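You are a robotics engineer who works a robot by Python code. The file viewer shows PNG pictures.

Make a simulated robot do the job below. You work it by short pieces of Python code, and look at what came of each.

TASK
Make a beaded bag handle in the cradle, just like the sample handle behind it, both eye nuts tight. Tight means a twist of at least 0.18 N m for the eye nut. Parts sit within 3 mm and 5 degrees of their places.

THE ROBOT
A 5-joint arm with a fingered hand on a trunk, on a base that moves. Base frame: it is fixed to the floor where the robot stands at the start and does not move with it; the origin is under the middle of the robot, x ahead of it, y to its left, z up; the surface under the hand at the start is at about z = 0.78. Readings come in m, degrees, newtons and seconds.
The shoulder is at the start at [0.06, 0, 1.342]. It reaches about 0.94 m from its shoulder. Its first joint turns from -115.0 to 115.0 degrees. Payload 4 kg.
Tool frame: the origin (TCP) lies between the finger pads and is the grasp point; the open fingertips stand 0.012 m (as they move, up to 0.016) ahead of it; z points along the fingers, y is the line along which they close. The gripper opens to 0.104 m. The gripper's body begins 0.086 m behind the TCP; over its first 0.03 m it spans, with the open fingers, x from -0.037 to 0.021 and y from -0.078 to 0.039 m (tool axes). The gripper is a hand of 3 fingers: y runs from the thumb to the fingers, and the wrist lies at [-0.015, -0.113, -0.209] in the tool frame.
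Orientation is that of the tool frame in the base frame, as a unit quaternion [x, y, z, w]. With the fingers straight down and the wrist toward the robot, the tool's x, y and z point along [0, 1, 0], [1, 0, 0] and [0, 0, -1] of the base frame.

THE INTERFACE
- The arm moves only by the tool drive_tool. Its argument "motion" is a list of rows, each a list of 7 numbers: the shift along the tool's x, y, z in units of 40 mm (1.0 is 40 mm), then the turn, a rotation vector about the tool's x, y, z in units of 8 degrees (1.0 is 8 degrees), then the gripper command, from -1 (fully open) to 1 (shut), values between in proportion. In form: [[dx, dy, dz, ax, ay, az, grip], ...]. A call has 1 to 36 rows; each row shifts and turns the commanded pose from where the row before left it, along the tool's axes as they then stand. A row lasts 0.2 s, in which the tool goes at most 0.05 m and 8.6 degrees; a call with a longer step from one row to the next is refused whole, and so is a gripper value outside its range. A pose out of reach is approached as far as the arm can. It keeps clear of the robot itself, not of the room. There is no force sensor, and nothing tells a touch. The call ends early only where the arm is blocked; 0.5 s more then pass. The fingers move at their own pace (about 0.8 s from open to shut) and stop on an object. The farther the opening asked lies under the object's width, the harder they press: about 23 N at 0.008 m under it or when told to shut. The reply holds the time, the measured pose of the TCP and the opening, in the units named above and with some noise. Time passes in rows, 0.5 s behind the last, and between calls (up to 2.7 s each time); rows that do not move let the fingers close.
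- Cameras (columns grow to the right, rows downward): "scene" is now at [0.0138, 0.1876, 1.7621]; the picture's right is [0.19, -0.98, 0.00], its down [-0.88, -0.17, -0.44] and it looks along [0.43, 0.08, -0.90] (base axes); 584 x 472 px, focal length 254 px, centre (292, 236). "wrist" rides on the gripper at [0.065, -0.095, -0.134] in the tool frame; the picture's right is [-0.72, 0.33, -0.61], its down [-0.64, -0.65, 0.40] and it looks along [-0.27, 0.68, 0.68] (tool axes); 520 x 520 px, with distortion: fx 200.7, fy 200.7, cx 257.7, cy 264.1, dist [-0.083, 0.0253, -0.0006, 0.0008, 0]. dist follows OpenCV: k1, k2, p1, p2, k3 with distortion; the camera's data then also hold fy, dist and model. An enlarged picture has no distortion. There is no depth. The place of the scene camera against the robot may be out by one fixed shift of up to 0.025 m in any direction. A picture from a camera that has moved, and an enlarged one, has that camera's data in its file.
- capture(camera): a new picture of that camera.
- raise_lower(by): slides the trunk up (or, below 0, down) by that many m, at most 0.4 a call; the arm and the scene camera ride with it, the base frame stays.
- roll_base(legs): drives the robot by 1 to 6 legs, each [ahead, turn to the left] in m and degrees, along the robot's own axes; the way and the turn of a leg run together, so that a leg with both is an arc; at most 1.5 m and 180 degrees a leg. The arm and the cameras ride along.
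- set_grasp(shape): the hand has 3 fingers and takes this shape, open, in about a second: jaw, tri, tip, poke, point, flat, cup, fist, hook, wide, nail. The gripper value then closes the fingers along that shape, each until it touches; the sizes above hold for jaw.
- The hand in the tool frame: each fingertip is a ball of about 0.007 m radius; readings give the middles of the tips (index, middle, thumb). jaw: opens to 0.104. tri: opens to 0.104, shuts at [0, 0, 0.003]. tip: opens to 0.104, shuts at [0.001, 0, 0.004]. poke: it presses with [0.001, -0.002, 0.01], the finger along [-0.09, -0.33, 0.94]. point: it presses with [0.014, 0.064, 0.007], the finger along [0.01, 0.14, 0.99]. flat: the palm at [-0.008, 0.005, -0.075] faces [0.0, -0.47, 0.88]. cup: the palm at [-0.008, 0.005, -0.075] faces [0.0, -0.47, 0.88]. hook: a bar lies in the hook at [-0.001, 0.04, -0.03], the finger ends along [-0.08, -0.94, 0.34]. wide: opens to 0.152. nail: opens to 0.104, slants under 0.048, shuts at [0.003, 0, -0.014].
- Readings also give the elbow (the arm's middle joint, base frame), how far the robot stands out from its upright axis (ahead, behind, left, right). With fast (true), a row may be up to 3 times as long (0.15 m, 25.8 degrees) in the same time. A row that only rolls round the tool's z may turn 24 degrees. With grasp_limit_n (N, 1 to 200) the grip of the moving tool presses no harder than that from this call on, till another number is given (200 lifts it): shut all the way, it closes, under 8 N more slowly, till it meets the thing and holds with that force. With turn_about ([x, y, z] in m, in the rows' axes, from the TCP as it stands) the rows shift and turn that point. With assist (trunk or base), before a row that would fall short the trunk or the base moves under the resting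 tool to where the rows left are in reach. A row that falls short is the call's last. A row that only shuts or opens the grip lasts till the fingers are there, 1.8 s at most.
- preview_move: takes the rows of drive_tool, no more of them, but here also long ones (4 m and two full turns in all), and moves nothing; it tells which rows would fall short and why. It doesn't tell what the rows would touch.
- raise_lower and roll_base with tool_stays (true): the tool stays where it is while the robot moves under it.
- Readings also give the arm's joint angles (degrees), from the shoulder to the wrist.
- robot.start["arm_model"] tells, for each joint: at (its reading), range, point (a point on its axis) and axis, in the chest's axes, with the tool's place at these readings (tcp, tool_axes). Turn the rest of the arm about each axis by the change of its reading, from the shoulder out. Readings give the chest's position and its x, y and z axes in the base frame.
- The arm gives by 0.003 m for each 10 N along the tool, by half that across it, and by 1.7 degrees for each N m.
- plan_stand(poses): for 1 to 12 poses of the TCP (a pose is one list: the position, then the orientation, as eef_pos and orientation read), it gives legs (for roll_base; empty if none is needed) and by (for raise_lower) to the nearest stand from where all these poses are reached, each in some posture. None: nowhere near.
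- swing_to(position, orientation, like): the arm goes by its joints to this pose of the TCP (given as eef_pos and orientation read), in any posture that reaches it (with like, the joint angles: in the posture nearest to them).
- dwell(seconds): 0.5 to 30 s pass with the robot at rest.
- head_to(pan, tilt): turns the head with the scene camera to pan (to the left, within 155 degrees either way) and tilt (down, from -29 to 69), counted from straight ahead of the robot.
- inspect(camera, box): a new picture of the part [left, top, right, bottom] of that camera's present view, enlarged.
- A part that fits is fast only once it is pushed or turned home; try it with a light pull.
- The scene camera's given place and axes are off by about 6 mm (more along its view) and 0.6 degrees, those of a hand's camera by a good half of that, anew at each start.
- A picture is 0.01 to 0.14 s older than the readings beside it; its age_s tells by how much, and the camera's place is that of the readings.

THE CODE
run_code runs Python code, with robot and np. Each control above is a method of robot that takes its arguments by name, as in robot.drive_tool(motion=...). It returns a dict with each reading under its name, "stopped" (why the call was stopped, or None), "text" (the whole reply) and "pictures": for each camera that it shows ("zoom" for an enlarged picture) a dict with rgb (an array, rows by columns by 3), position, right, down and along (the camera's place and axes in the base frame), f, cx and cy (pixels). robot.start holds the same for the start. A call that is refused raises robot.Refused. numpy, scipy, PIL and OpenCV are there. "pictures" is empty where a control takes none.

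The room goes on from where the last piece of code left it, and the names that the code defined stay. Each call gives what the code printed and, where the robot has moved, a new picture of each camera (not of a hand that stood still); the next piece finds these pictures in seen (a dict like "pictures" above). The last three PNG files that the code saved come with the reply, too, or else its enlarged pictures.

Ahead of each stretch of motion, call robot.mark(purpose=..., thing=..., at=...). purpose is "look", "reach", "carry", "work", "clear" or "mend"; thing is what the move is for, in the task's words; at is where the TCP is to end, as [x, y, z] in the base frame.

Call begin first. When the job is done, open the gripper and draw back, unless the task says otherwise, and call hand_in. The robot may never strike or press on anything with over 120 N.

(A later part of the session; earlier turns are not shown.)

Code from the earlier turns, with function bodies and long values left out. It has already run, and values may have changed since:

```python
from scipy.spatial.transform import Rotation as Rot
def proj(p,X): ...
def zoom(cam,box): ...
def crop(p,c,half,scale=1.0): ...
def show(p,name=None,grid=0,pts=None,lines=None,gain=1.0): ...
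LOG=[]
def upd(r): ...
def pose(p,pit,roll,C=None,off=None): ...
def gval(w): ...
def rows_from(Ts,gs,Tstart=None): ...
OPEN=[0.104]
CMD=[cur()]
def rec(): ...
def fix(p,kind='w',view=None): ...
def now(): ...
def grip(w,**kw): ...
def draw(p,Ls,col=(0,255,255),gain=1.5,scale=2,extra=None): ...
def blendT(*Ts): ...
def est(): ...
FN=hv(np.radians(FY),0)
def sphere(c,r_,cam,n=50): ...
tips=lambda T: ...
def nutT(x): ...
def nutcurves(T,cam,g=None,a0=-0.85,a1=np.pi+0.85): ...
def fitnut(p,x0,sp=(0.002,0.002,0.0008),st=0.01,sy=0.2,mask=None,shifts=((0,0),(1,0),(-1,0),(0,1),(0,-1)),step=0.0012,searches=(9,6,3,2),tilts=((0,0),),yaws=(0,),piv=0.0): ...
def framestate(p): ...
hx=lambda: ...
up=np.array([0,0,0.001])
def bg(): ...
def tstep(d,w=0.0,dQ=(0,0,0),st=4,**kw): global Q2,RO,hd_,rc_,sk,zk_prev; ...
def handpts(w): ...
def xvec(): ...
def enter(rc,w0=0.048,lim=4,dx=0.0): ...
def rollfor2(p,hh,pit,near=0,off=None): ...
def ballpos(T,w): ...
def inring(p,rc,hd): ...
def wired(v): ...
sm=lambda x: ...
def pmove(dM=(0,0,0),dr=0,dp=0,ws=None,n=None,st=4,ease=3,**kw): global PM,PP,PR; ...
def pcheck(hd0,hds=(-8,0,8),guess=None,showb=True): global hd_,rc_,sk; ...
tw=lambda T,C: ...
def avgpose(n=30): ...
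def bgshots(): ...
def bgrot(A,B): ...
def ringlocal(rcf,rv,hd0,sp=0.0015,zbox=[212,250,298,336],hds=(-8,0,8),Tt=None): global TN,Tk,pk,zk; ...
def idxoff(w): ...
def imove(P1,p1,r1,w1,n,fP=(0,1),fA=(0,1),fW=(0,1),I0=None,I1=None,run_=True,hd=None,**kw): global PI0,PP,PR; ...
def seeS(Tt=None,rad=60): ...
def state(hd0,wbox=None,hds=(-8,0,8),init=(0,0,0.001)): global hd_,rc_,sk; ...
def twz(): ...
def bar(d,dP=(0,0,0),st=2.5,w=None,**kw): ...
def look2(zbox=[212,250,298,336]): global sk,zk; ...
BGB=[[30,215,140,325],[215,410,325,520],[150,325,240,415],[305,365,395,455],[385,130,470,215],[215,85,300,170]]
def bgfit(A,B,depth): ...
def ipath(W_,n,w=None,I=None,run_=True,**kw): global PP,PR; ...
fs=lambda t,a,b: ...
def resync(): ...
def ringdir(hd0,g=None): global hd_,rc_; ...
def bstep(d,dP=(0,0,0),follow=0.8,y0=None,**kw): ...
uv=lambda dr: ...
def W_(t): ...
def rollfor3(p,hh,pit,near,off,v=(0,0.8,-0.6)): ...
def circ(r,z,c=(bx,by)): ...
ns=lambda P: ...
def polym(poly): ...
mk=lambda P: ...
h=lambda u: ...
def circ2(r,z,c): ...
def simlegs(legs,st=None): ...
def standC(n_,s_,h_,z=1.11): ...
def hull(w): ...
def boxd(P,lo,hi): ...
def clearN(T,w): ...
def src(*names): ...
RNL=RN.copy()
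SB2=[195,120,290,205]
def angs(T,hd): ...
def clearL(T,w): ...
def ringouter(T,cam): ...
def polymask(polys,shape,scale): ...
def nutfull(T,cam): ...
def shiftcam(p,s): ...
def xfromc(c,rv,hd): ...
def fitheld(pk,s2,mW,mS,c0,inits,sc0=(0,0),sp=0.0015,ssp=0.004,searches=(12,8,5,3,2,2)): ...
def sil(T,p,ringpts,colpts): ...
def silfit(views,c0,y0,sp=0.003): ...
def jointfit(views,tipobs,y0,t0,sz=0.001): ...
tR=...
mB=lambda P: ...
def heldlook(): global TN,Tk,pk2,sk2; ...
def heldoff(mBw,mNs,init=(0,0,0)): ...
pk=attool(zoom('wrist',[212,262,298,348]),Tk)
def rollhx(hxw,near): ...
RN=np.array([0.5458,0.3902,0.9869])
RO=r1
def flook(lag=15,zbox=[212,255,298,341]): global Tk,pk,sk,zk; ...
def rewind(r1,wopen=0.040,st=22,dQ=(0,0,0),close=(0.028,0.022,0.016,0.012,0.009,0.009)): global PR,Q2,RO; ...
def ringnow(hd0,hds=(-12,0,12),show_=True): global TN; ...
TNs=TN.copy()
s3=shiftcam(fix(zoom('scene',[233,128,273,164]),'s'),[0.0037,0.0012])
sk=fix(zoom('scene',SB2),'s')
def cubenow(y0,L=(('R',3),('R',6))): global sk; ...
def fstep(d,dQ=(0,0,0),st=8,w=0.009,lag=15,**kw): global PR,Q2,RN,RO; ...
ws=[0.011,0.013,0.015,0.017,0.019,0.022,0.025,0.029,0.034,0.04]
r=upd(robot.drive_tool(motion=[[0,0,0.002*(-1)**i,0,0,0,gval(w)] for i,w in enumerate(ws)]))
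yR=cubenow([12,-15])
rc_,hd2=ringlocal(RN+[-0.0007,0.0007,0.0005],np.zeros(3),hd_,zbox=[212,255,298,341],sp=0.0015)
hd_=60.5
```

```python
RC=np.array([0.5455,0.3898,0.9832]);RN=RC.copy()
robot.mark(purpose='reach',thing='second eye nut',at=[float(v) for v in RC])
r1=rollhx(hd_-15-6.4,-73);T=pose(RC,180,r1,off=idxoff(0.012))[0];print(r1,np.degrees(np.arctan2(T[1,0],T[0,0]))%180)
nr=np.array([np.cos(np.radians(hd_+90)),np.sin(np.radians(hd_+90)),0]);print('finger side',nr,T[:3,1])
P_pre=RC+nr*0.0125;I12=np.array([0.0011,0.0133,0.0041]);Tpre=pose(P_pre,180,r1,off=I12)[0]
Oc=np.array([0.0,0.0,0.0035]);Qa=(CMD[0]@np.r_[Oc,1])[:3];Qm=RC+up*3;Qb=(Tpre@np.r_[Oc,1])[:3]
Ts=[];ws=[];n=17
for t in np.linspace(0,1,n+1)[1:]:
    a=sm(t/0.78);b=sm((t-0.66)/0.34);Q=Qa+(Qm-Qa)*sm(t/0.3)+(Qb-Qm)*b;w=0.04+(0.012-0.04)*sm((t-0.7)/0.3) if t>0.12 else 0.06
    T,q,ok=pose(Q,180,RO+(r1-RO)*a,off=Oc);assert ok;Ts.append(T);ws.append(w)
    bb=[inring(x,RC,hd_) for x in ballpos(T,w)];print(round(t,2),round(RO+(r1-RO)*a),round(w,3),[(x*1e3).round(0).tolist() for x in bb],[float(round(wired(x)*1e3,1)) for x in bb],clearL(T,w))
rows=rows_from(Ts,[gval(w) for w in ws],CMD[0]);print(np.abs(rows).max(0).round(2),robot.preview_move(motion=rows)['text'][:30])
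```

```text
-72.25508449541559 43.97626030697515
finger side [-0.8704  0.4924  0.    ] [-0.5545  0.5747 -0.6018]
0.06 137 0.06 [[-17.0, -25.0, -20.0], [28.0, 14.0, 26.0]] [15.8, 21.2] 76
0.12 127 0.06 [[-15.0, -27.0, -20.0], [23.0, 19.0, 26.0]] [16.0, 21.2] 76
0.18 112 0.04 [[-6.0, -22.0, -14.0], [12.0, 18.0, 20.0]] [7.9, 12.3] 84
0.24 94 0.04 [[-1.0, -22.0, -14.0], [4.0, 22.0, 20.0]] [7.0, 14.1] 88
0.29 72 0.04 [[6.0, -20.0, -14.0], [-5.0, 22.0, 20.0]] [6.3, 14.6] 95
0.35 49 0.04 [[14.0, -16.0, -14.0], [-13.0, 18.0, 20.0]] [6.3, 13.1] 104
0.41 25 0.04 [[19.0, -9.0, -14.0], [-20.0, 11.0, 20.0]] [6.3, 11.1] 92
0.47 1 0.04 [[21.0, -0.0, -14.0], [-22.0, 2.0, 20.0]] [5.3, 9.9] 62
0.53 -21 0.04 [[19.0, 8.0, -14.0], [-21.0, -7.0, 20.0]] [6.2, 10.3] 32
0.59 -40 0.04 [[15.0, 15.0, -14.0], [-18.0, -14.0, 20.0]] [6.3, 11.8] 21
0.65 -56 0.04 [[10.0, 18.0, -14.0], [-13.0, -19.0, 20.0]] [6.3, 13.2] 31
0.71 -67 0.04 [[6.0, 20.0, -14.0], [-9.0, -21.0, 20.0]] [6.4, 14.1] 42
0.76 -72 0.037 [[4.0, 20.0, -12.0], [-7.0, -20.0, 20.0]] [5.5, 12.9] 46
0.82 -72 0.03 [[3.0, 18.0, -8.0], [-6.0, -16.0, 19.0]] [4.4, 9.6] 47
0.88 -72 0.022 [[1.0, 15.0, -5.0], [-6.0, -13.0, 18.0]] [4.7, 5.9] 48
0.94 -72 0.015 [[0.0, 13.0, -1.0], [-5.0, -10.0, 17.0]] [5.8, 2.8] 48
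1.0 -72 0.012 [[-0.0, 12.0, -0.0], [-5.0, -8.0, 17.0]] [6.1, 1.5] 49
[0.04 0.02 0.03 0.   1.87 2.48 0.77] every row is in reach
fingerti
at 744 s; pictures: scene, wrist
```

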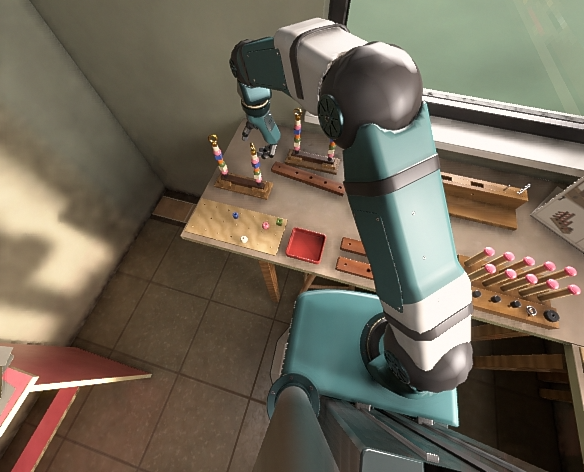

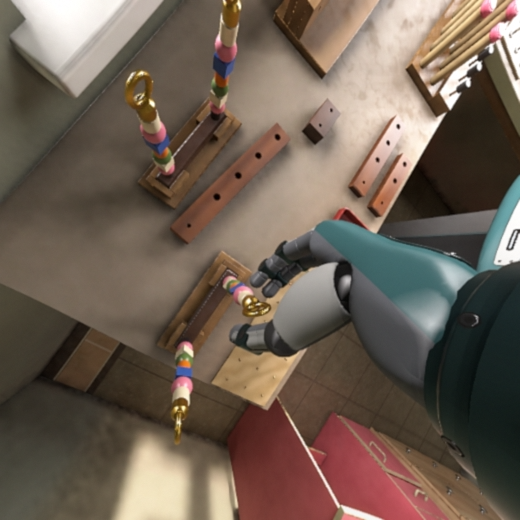

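```python
P_pre=RC+nr*0.009;Tpre=pose(P_pre,180,r1,off=I12)[0];Qb=(Tpre@np.r_[Oc,1])[:3]
Ts=[];ws=[];n=18
for t in np.linspace(0,1,n+1)[1:]:
    a=sm(t/0.76);b=sm((t-0.64)/0.36);Q=Qa+(Qm-Qa)*sm(t/0.3)+(Qb-Qm)*b;w=0.04+(0.012-0.04)*sm((t-0.66)/0.34)
    T,q,ok=pose(Q,180,RO+(r1-RO)*a,off=Oc);assert ok;Ts.append(T);ws.append(w)
print([[float(round(wired(inring(x,RC,hd_))*1e3,1)) for x in ballpos(T,w)] for T,w in zip(Ts,ws)][-8:])
r=upd(robot.set_grasp(shape='tip'));OPEN[0]=0.104
rows=rows_from(Ts,[gval(w) for w in ws],CMD[0])
r=upd(robot.drive_tool(motion=rows,fast=True,grasp_limit_n=200));CMD[0]=Ts[-1];OPEN[0]=0.012;RO=PR=r1;PP=180;Tk=rec()
print(r['t'],r['opening'],r['joint angles'],(np.array(r['fingertips'])*1e3).round(1).tolist(),'cam-cmd',((Tk[:3,3]-CMD[0][:3,3])*1e3).round(1),'hx',hx())
def lineup(hd0,g=None,rad=150):
    global rc_,hd_,sk,s3,TNs,Dsw
    sk=fix(zoom('scene',SB2),'s');framestate(sk)
    rc_,hd_=ringlocal(RC+[-0.0005,0.0015,0] if g is None else g,np.zeros(3),hd0,zbox=[212,255,298,341],sp=0.001,hds=(-6,0,6));print('lag',round((hd_-hx())%180,1))
    s3=shiftcam(fix(zoom('scene',[233,128,273,164]),'s'),[0.0037,0.0012])
    x=fitnut(s3,np.r_[tR[:2],0.9592,0,0,np.radians(hd_)],sp=(0.002,0.002,0.001),st=0.01,sy=0.1,step=0.001,searches=(8,5,3,2));TNs=nutT(x)
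    Dsw=(TNs@[0,0,0.0255,1])[:3]-rc_;print('scene nut - wrist nut',(Dsw*1e3).round(1))
    show(draw(crop(s3,proj(s3,rc_+Dsw),rad),nutcurves(TNs,s3['position']),extra=[sphere(t_+Dsw,0.007,s3['position']) for t_ in tips(Tk)[::2]],scale=3,gain=1.4),'b')
lineup(60.5)
```

```text
[[6.3, 12.8], [6.3, 13.9], [5.1, 13.6], [3.4, 11.8], [2.6, 9.4], [3.3, 7.0], [3.9, 5.1], [4.0, 4.4]]
749.4 0.0106 [-44.8, 51.1, 0.0, 56.4, 0.0, 72.6, -72.0] [[2.4, 7.3, 1.9], [-9.5, -2.8, -55.3], [-0.1, -9.0, 0.6]] cam-cmd [-4.4  2.8  0.9] hx -135.1692536616736
frame (right, down mm) L1: [2.4 0.6] L5: [2.3 1.4] R1: [1.2 0.8] R5: [2.1 1.6]
ring fit 0.54 off n,s,z [-0.3  1.6 -0.4] heading 56.2 hand -135.2 in tool [-2.7  5.5 11.5]
  tip (along, across, up) [-3.5  8.1  6.5]
  tip (along, across, up) [13.7 32.2 57.9]
  tip (along, across, up) [-3.4 -4.2 17.5]
lag 11.4
nut fit 0.53 foot [0.5452 0.3908 0.9589] moved [-1.  -0.2 -0.3] tilt [0.9 0.4] heading 58.3
scene nut - wrist nut [ 0.5 -0.8  1.7]
at 749 s; pictures: scene, wrist, a.png, b.png
```

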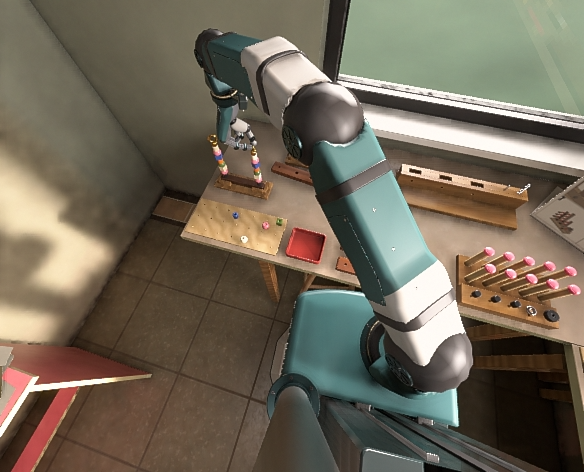

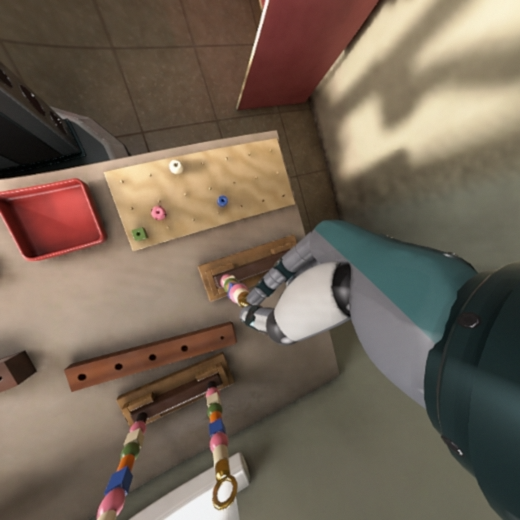

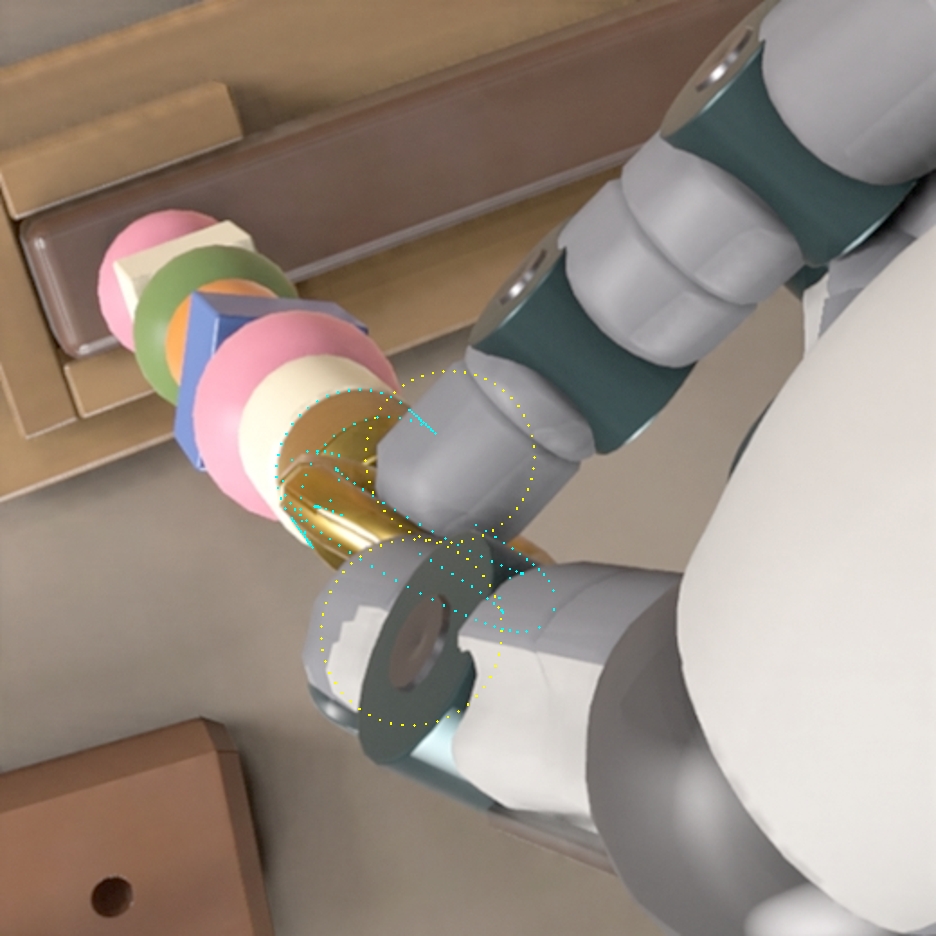

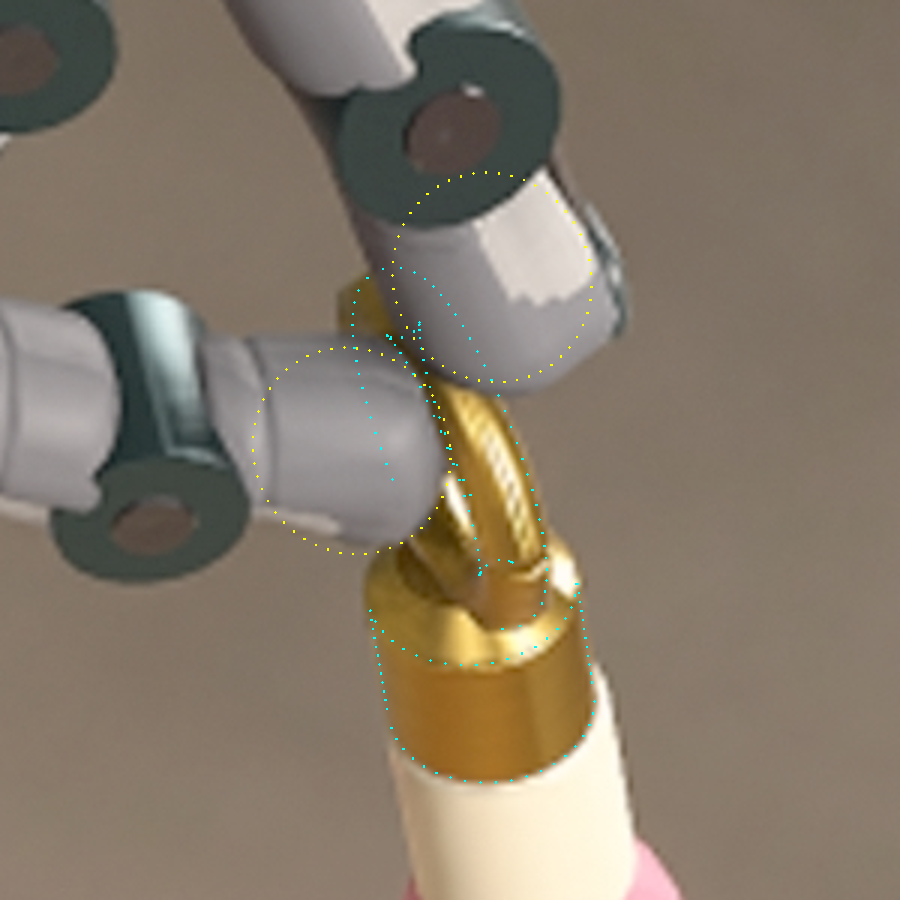

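```python
robot.mark(purpose='mend',thing='second eye nut',at=[float(v) for v in RC])
grip(0.014);rec()
lineup(58.5,g=rc_)
```

```text
t 750.0 open 0.0139 [[0.0008, 0.0078, 0.0027], [-0.0095, -0.0028, -0.0553], [-0.0006, -0.0104, 0.001]] [0.5408, 0.3913, 0.994]
frame (right, down mm) L1: [2.4 0.5] L5: [2.3 1.4] R1: [0.9 0.2] R5: [2.2 1.6]
ring fit 0.6 off n,s,z [0.9 0.2 0.8] heading 61.9 hand -135.2 in tool [-2.1  4.5  9.9]
  tip (along, across, up) [-0.7  7.5  3.9]
  tip (along, across, up) [17.5 29.4 56.5]
  tip (along, across, up) [-3.2 -5.9 16.1]
lag 17.1
nut fit 0.64 foot [0.5452 0.3908 0.959 ] moved [-0.9 -0.2 -0.2] tilt [-0.  -0.3] heading 61.8
scene nut - wrist nut [-1.2  0.7  0.5]
at 750 s; pictures: scene, wrist, a.png, b.png
```

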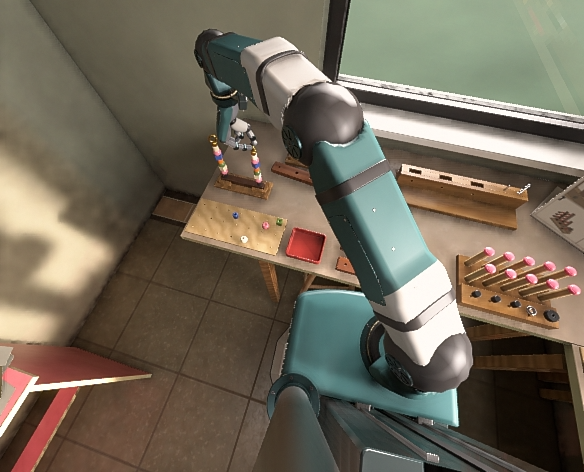

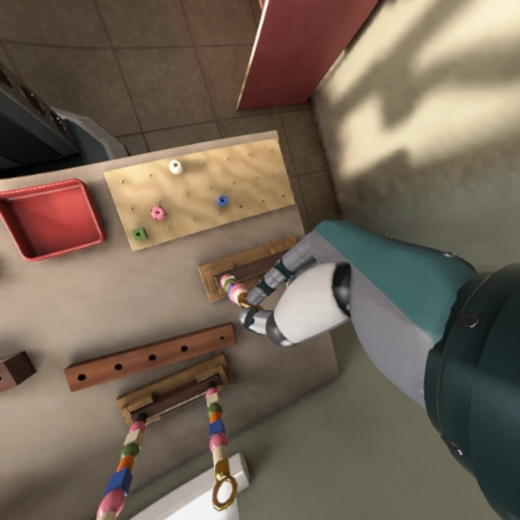

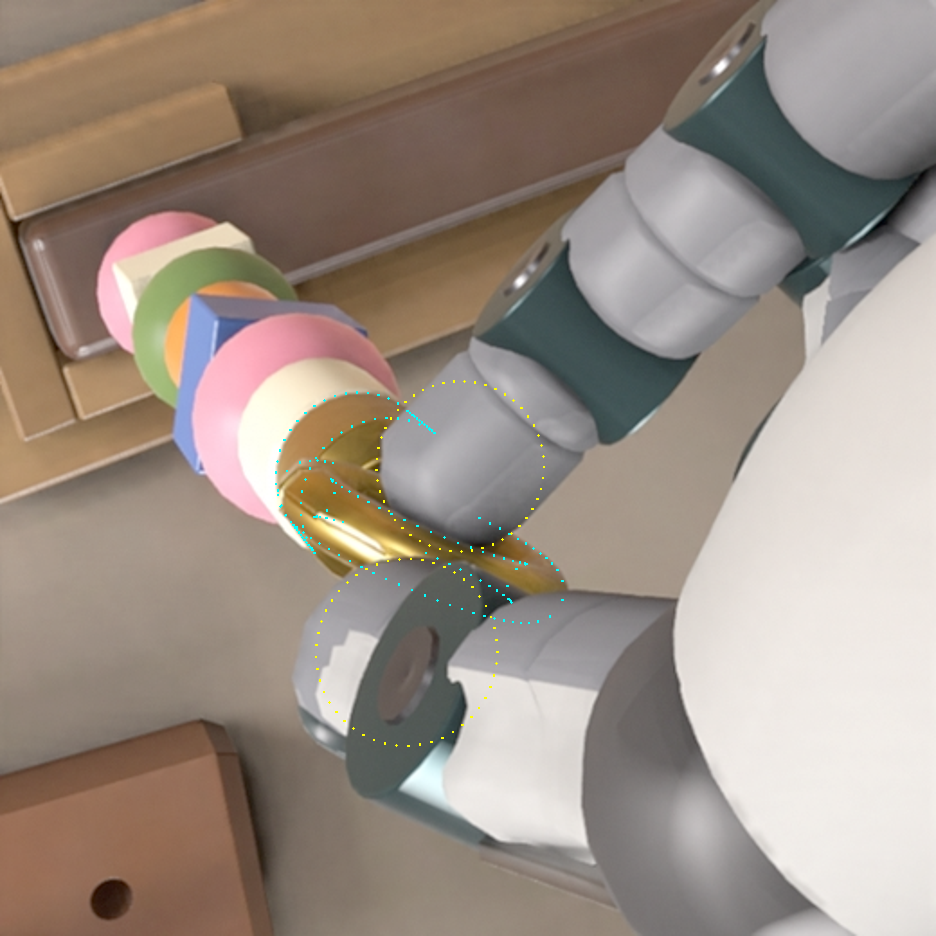

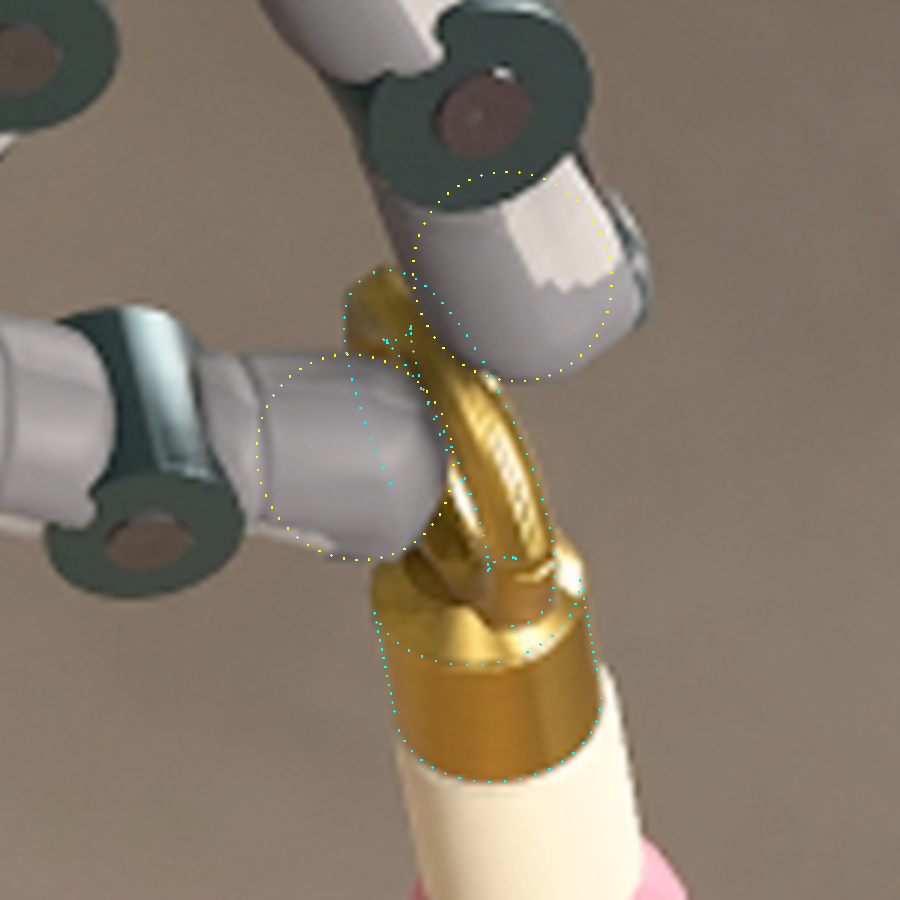

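```python
hd_=60.5;RC=(CMD[0]@[-0.0024,0.0050,0.0107,1])[:3];print(RC)
I22=np.array([0.0,0.0188,0.0039]);Pa=(CMD[0]@np.r_[I22,1])[:3];Pb=RC+nr*0.0062
Ts=[CMD[0]]*2;ws=[0.022]*2
for t in(0.15,0.5,0.85,1): Ts.append(pose(Pa+(Pb+nr*0.002-Pa)*t,180,PR,off=I22)[0]);ws.append(0.022)
for t,w in((0.3,0.022),(0.65,0.019),(1,0.0157),(1,0.0125),(1,0.0125)): Ts.append(pose(Pb+nr*0.002*(1-t),180,PR,off=I22+(I12-I22)*t)[0]);ws.append(w)
print([[float(round(wired(inring(x,RC,hd_))*1e3,1)) for x in ballpos(T,w)] for T,w in zip(Ts,ws)])
rows=rows_from(Ts,[gval(w) for w in ws],CMD[0]);r=upd(robot.drive_tool(motion=rows));CMD[0]=Ts[-1];OPEN[0]=ws[-1];Tk=rec()
print(r['t'],r['opening'],(np.array(r['fingertips'])*1e3).round(1).tolist(),'cam-cmd',((Tk[:3,3]-CMD[0][:3,3])*1e3).round(1))
g_=(blendT(now(),est())@np.linalg.inv(CMD[0])@np.r_[RC,1])[:3];lineup(60.5,g=g_)
```

```text
[0.5476 0.3892 0.9829]
[[5.7, 7.8], [5.7, 7.8], [5.5, 9.0], [4.5, 11.6], [3.3, 14.3], [2.5, 15.4], [3.1, 14.3], [2.8, 11.5], [2.4, 8.7], [2.5, 7.1], [2.5, 7.1]]
753.3 0.0127 [[0.2, 9.6, 1.6], [-8.4, -3.9, -56.9], [0.2, -8.9, 0.8]] cam-cmd [-3.   3.4 -0.3]
frame (right, down mm) L1: [3.1 0.4] L5: [3.2 0.5] R1: [2.6 1.1] R5: [3.1 0.5]
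ring fit 0.59 off n,s,z [2.1 0.7 0.6] heading 62.2 hand -135.6 in tool [-1.7  6.4  8. ]
  tip (along, across, up) [0.2 6.6 3.2]
  tip (along, across, up) [16.4 27.2 57.9]
  tip (along, across, up) [-4.1 -7.  15. ]
lag 17.8
nut fit 0.66 foot [0.547  0.3906 0.9593] moved [ 0.9 -0.5  0.1] tilt [ 0.3 -0.1] heading 61.7
scene nut - wrist nut [-0.4 -0.6  0.9]
at 753 s; pictures: scene, wrist, a.png, b.png
```

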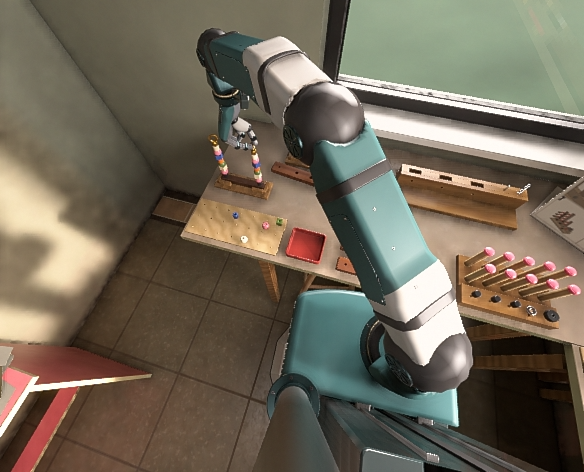

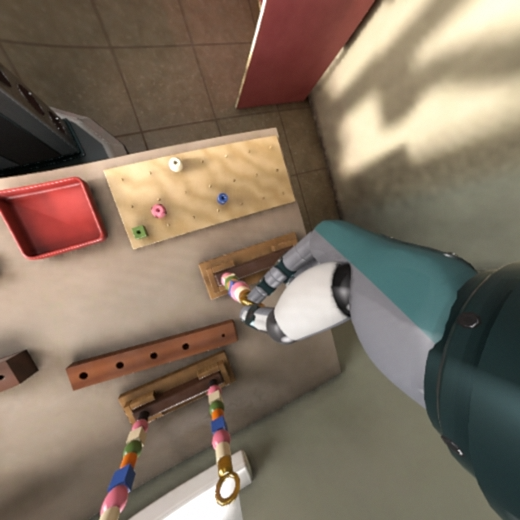

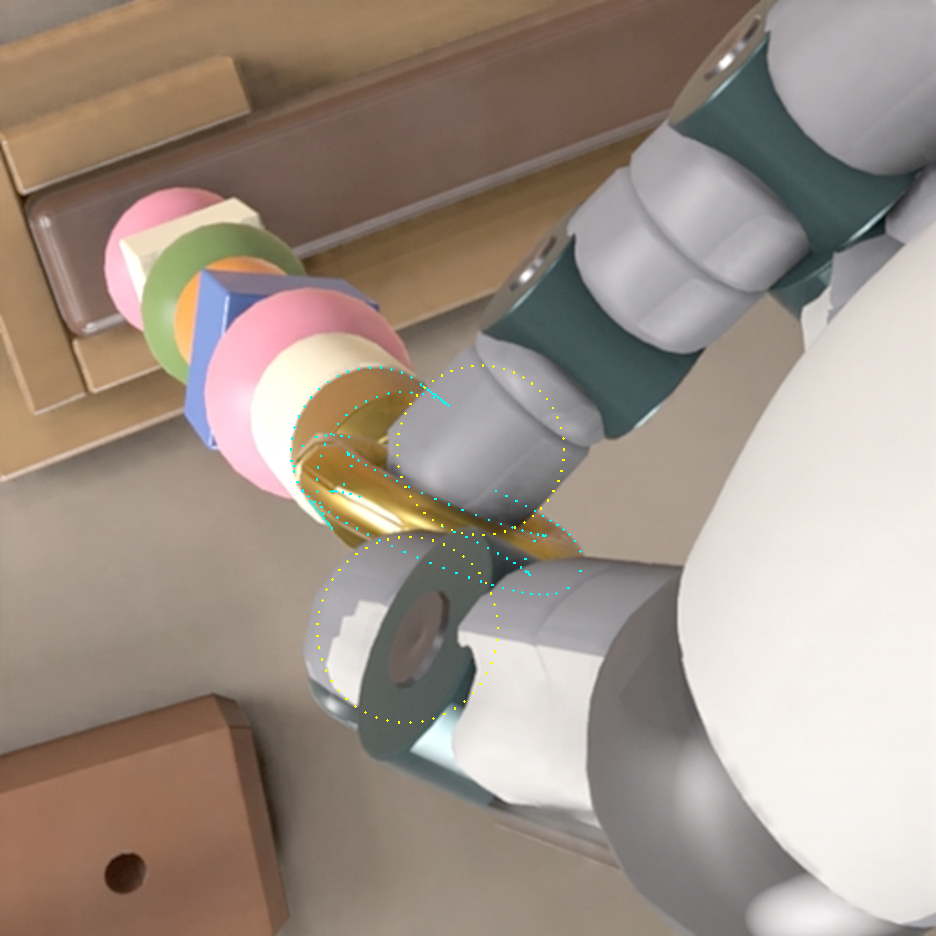

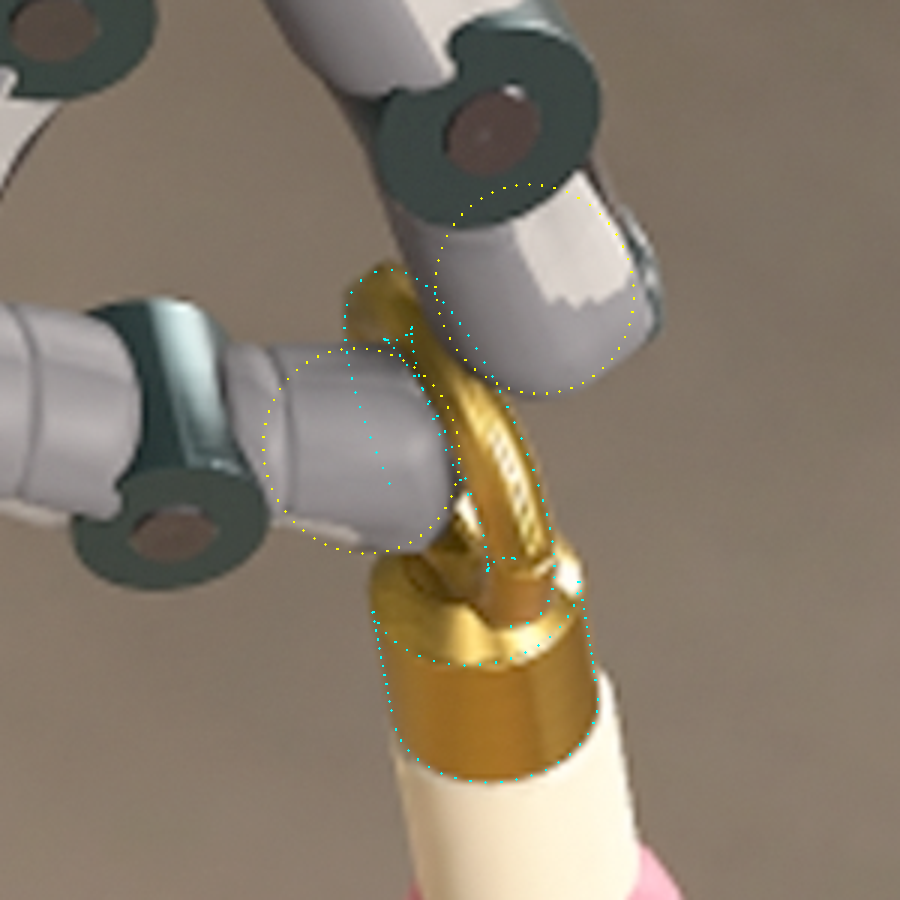

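```python
T1=CMD[0].copy();T1[:3,3]+=nr*0.0012+up*0.5
Ts=[CMD[0],T1,T1,T1,T1];ws=[0.020,0.020,0.020,0.020,0.020]
r=upd(robot.drive_tool(motion=rows_from(Ts[:3],[gval(w) for w in ws[:3]],CMD[0])));CMD[0]=T1;OPEN[0]=0.02;Tk=rec()
print(r['t'],r['opening'],(np.array(r['fingertips'])*1e3).round(1).tolist(),'cam-cmd',((Tk[:3,3]-CMD[0][:3,3])*1e3).round(1))
lineup(61,g=rc_-FN*0.001)
```

```text
754.8 0.0205 [[-0.6, 17.0, 3.7], [-8.4, -3.4, -49.1], [-0.5, -16.5, 3.1]] cam-cmd [-3.5  3.   0.6]
frame (right, down mm) L1: [2.9 0.8] L5: [2.9 1.2] R1: [2.5 1.4] R5: [2.8 1.3]
ring fit 0.76 off n,s,z [0.2 0.9 2. ] heading 61.8 hand -135.6 in tool [-0.8  6.5  7.8]
  tip (along, across, up) [ 3.1 10.4 -3.1]
  tip (along, across, up) [15.3 22.8 51.3]
  tip (along, across, up) [ -4.9 -14.8  17.6]
lag 17.5
nut fit 0.67 foot [0.546  0.3904 0.959 ] moved [-0.2 -0.7 -0.2] tilt [-0.  -0.2] heading 62.0
scene nut - wrist nut [ 0.4 -0.3 -0.6]
at 755 s; pictures: scene, wrist, a.png, b.png
```

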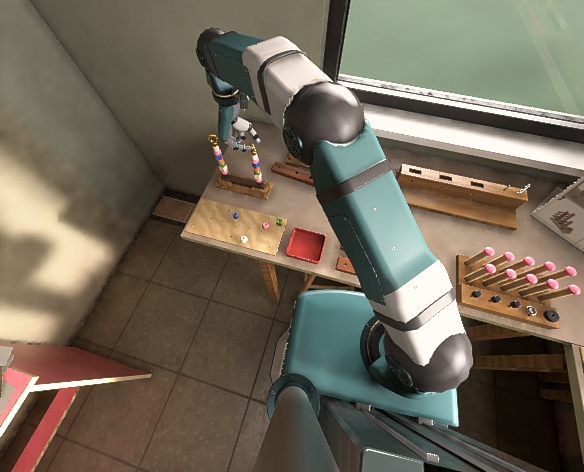

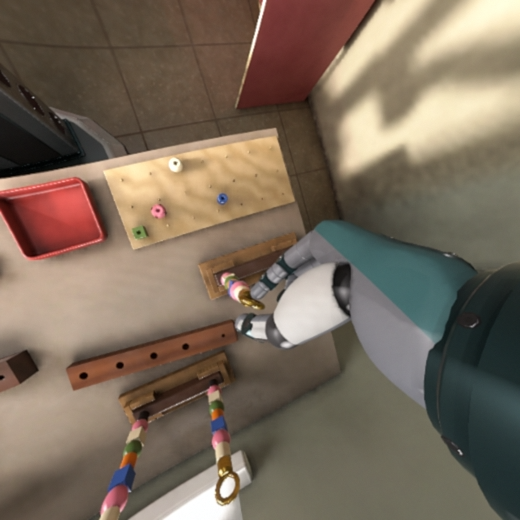

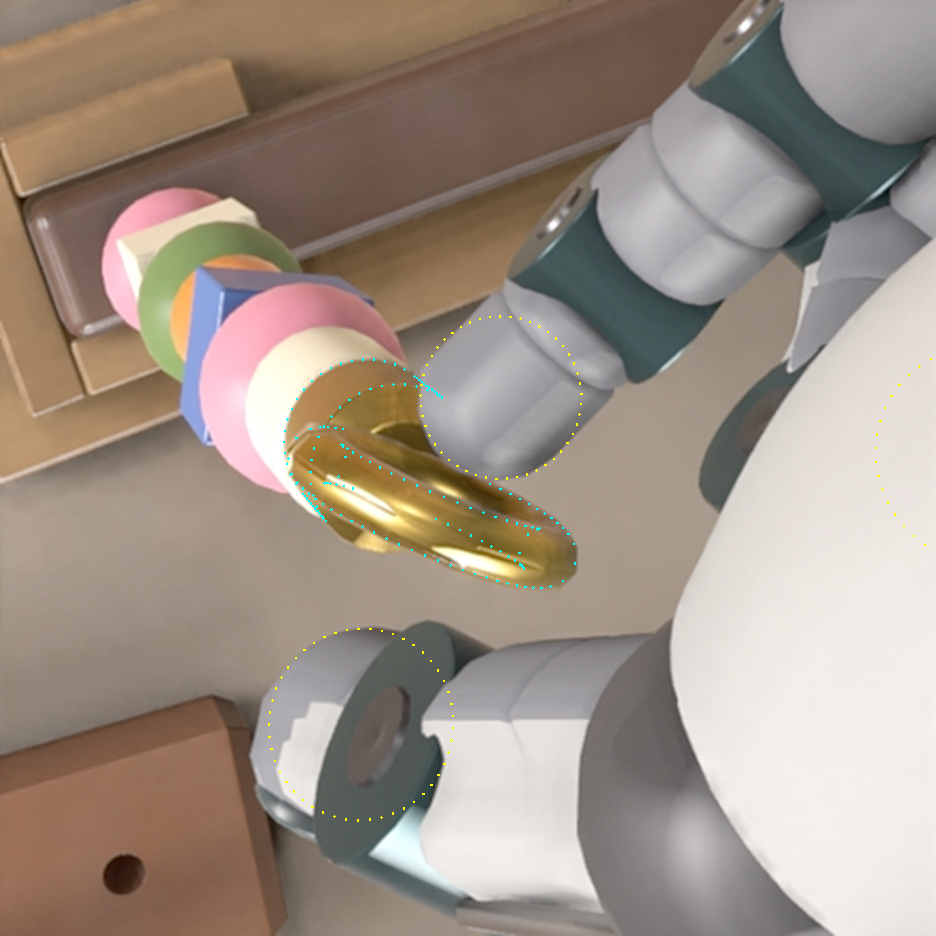

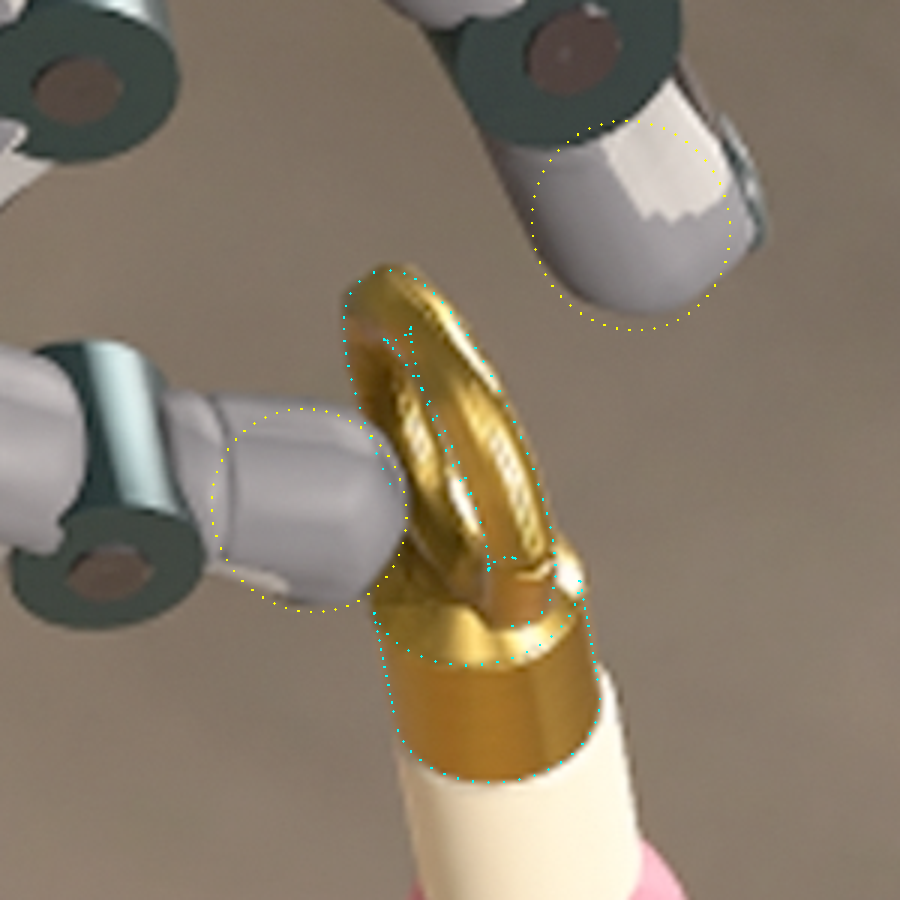

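```python
robot.mark(purpose='reach',thing='second eye nut',at=[float(v) for v in RC])
gz=rc_+(rc_-pk['position'])/np.linalg.norm(rc_-pk['position'])*0.0016;RT=(np.linalg.inv(Tk)@np.r_[gz,1])[:3];print('ring in tool',RT*1e3)
grip(0.0125,grasp_limit_n=4);Tk=rec()
lineup(61.8,g=(blendT(now(),est())@np.r_[RT,1])[:3])
```

```text
ring in tool [-1.3316  7.35    8.9689]
t 755.9 open 0.015 [[0.001, 0.013, 0.0043], [-0.0091, -0.0032, -0.0471], [-0.0004, -0.0138, 0.002]] [0.5435, 0.3891, 0.9934]
frame (right, down mm) L1: [2.8 0.8] L5: [2.8 1.2] R1: [2.4 1.3] R5: [2.8 1.2]
ring fit 0.69 off n,s,z [0.2 1.  2.2] heading 61.7 hand -135.6 in tool [-0.8  6.4  7.6]
  tip (along, across, up) [ 0.5  7.5 -1.4]
  tip (along, across, up) [15.5 21.6 49.5]
  tip (along, across, up) [ -4.2 -12.   16.6]
lag 17.3
nut fit 0.66 foot [0.5459 0.3904 0.9592] moved [-0.3 -0.7 -0. ] tilt [ 0.  -0.2] heading 61.7
scene nut - wrist nut [ 0.4 -0.4 -0.7]
at 756 s; pictures: scene, wrist, a.png, b.png
```

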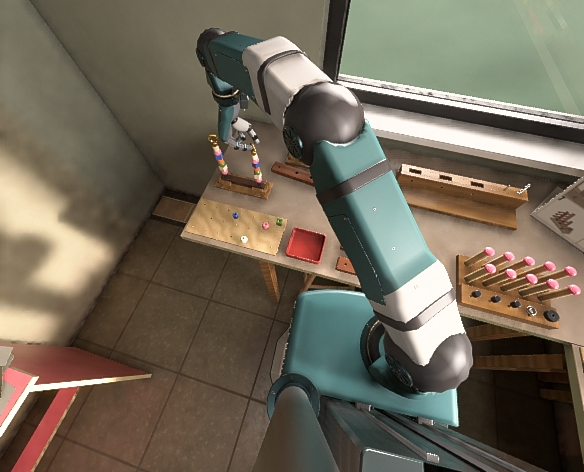

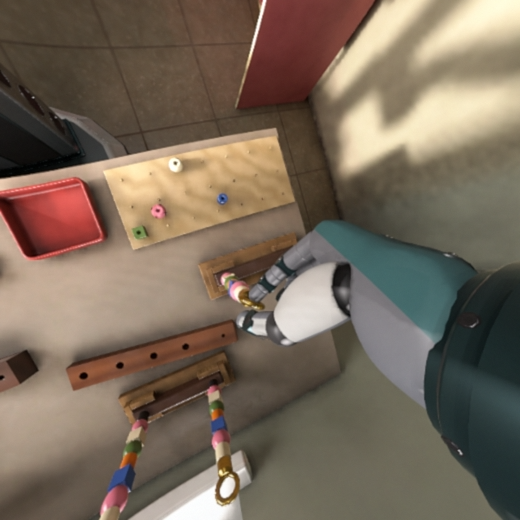

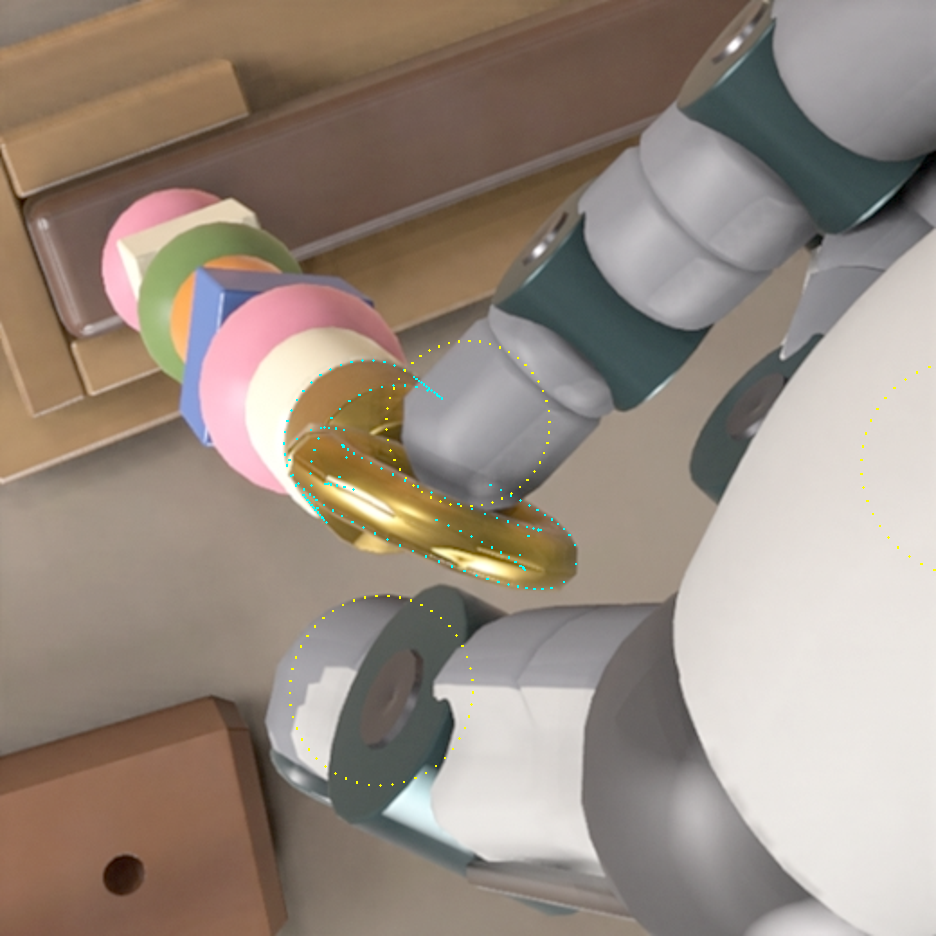

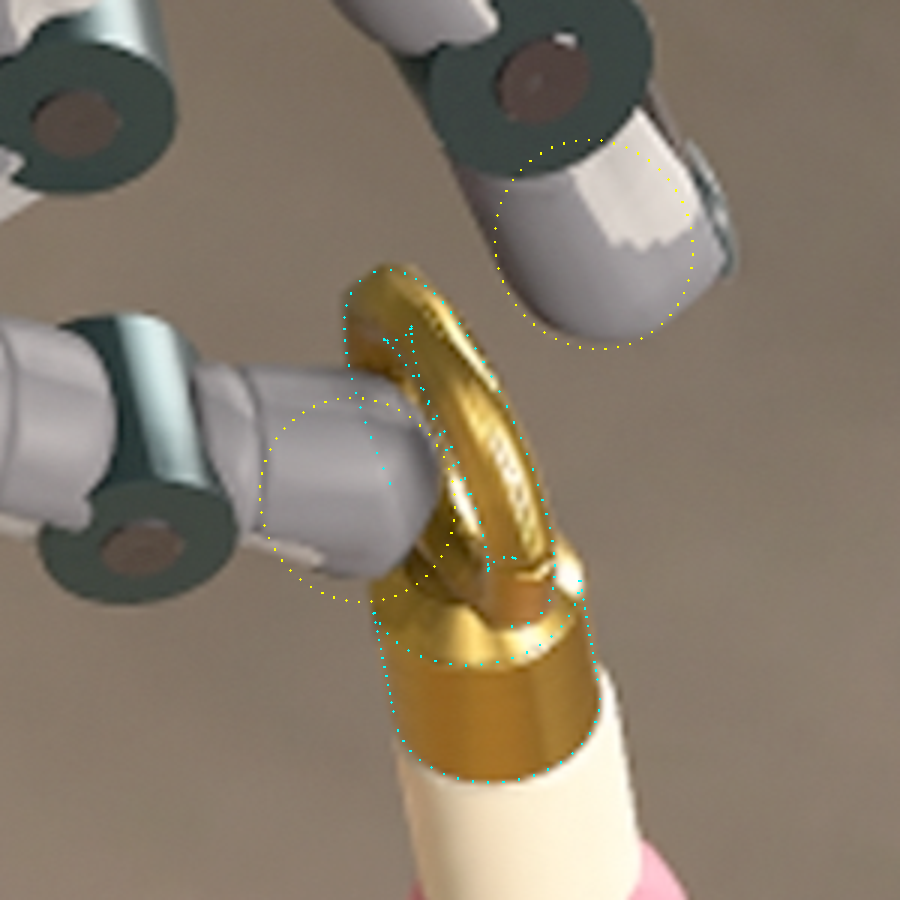

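```python
hd_=61.7;al=np.array([np.cos(np.radians(hd_)),np.sin(np.radians(hd_)),0]);nr=np.array([-al[1],al[0],0])
I0=np.array([0.0003,0.0134,0.0036]);Pa=(CMD[0]@np.r_[I0,1])[:3]
r=ipath(lambda t:(Pa-al*0.0015*sm(t/0.45)-nr*0.0078*sm(t),180,PR,OPEN[0]),7,I=I0)
g_=(blendT(now(),est())@np.r_[I0,1])[:3];lineup(61.7,g=g_)
```

```text
t 757.4 None open 0.0126 [-43.8, 50.9, 0.0, 56.8, 0.0, 72.5, -72.0] tips [[1.0, 13.0, 4.3], [-0.4, -13.8, 2.0]] cam-cmd [-5.5  2.1  0.3] eef-cmd [-4.1  1.6 -0.5] hx -136.2
frame (right, down mm) L1: [ 3.5 -1.3] L5: [ 4.3 -1. ] R1: [3.1 0.9] R5: [4.8 0.4]
ring fit 0.44 off n,s,z [-0.6  0.   0.5] heading 69.8 hand -136.2 in tool [-0.2 12.8  4.6]
  tip (along, across, up) [-0.9  0.8  0.2]
  tip (along, across, up) [16.2 12.2 51. ]
  tip (along, across, up) [ -8.4 -17.9  18. ]
lag 26.1
nut fit 0.36 foot [0.5468 0.3912 0.9593] moved [0.6 0.2 0.1] tilt [-0.2  0.1] heading 69.9
scene nut - wrist nut [2.  1.6 1.2]
at 757 s; pictures: scene, wrist, a.png, b.png
```

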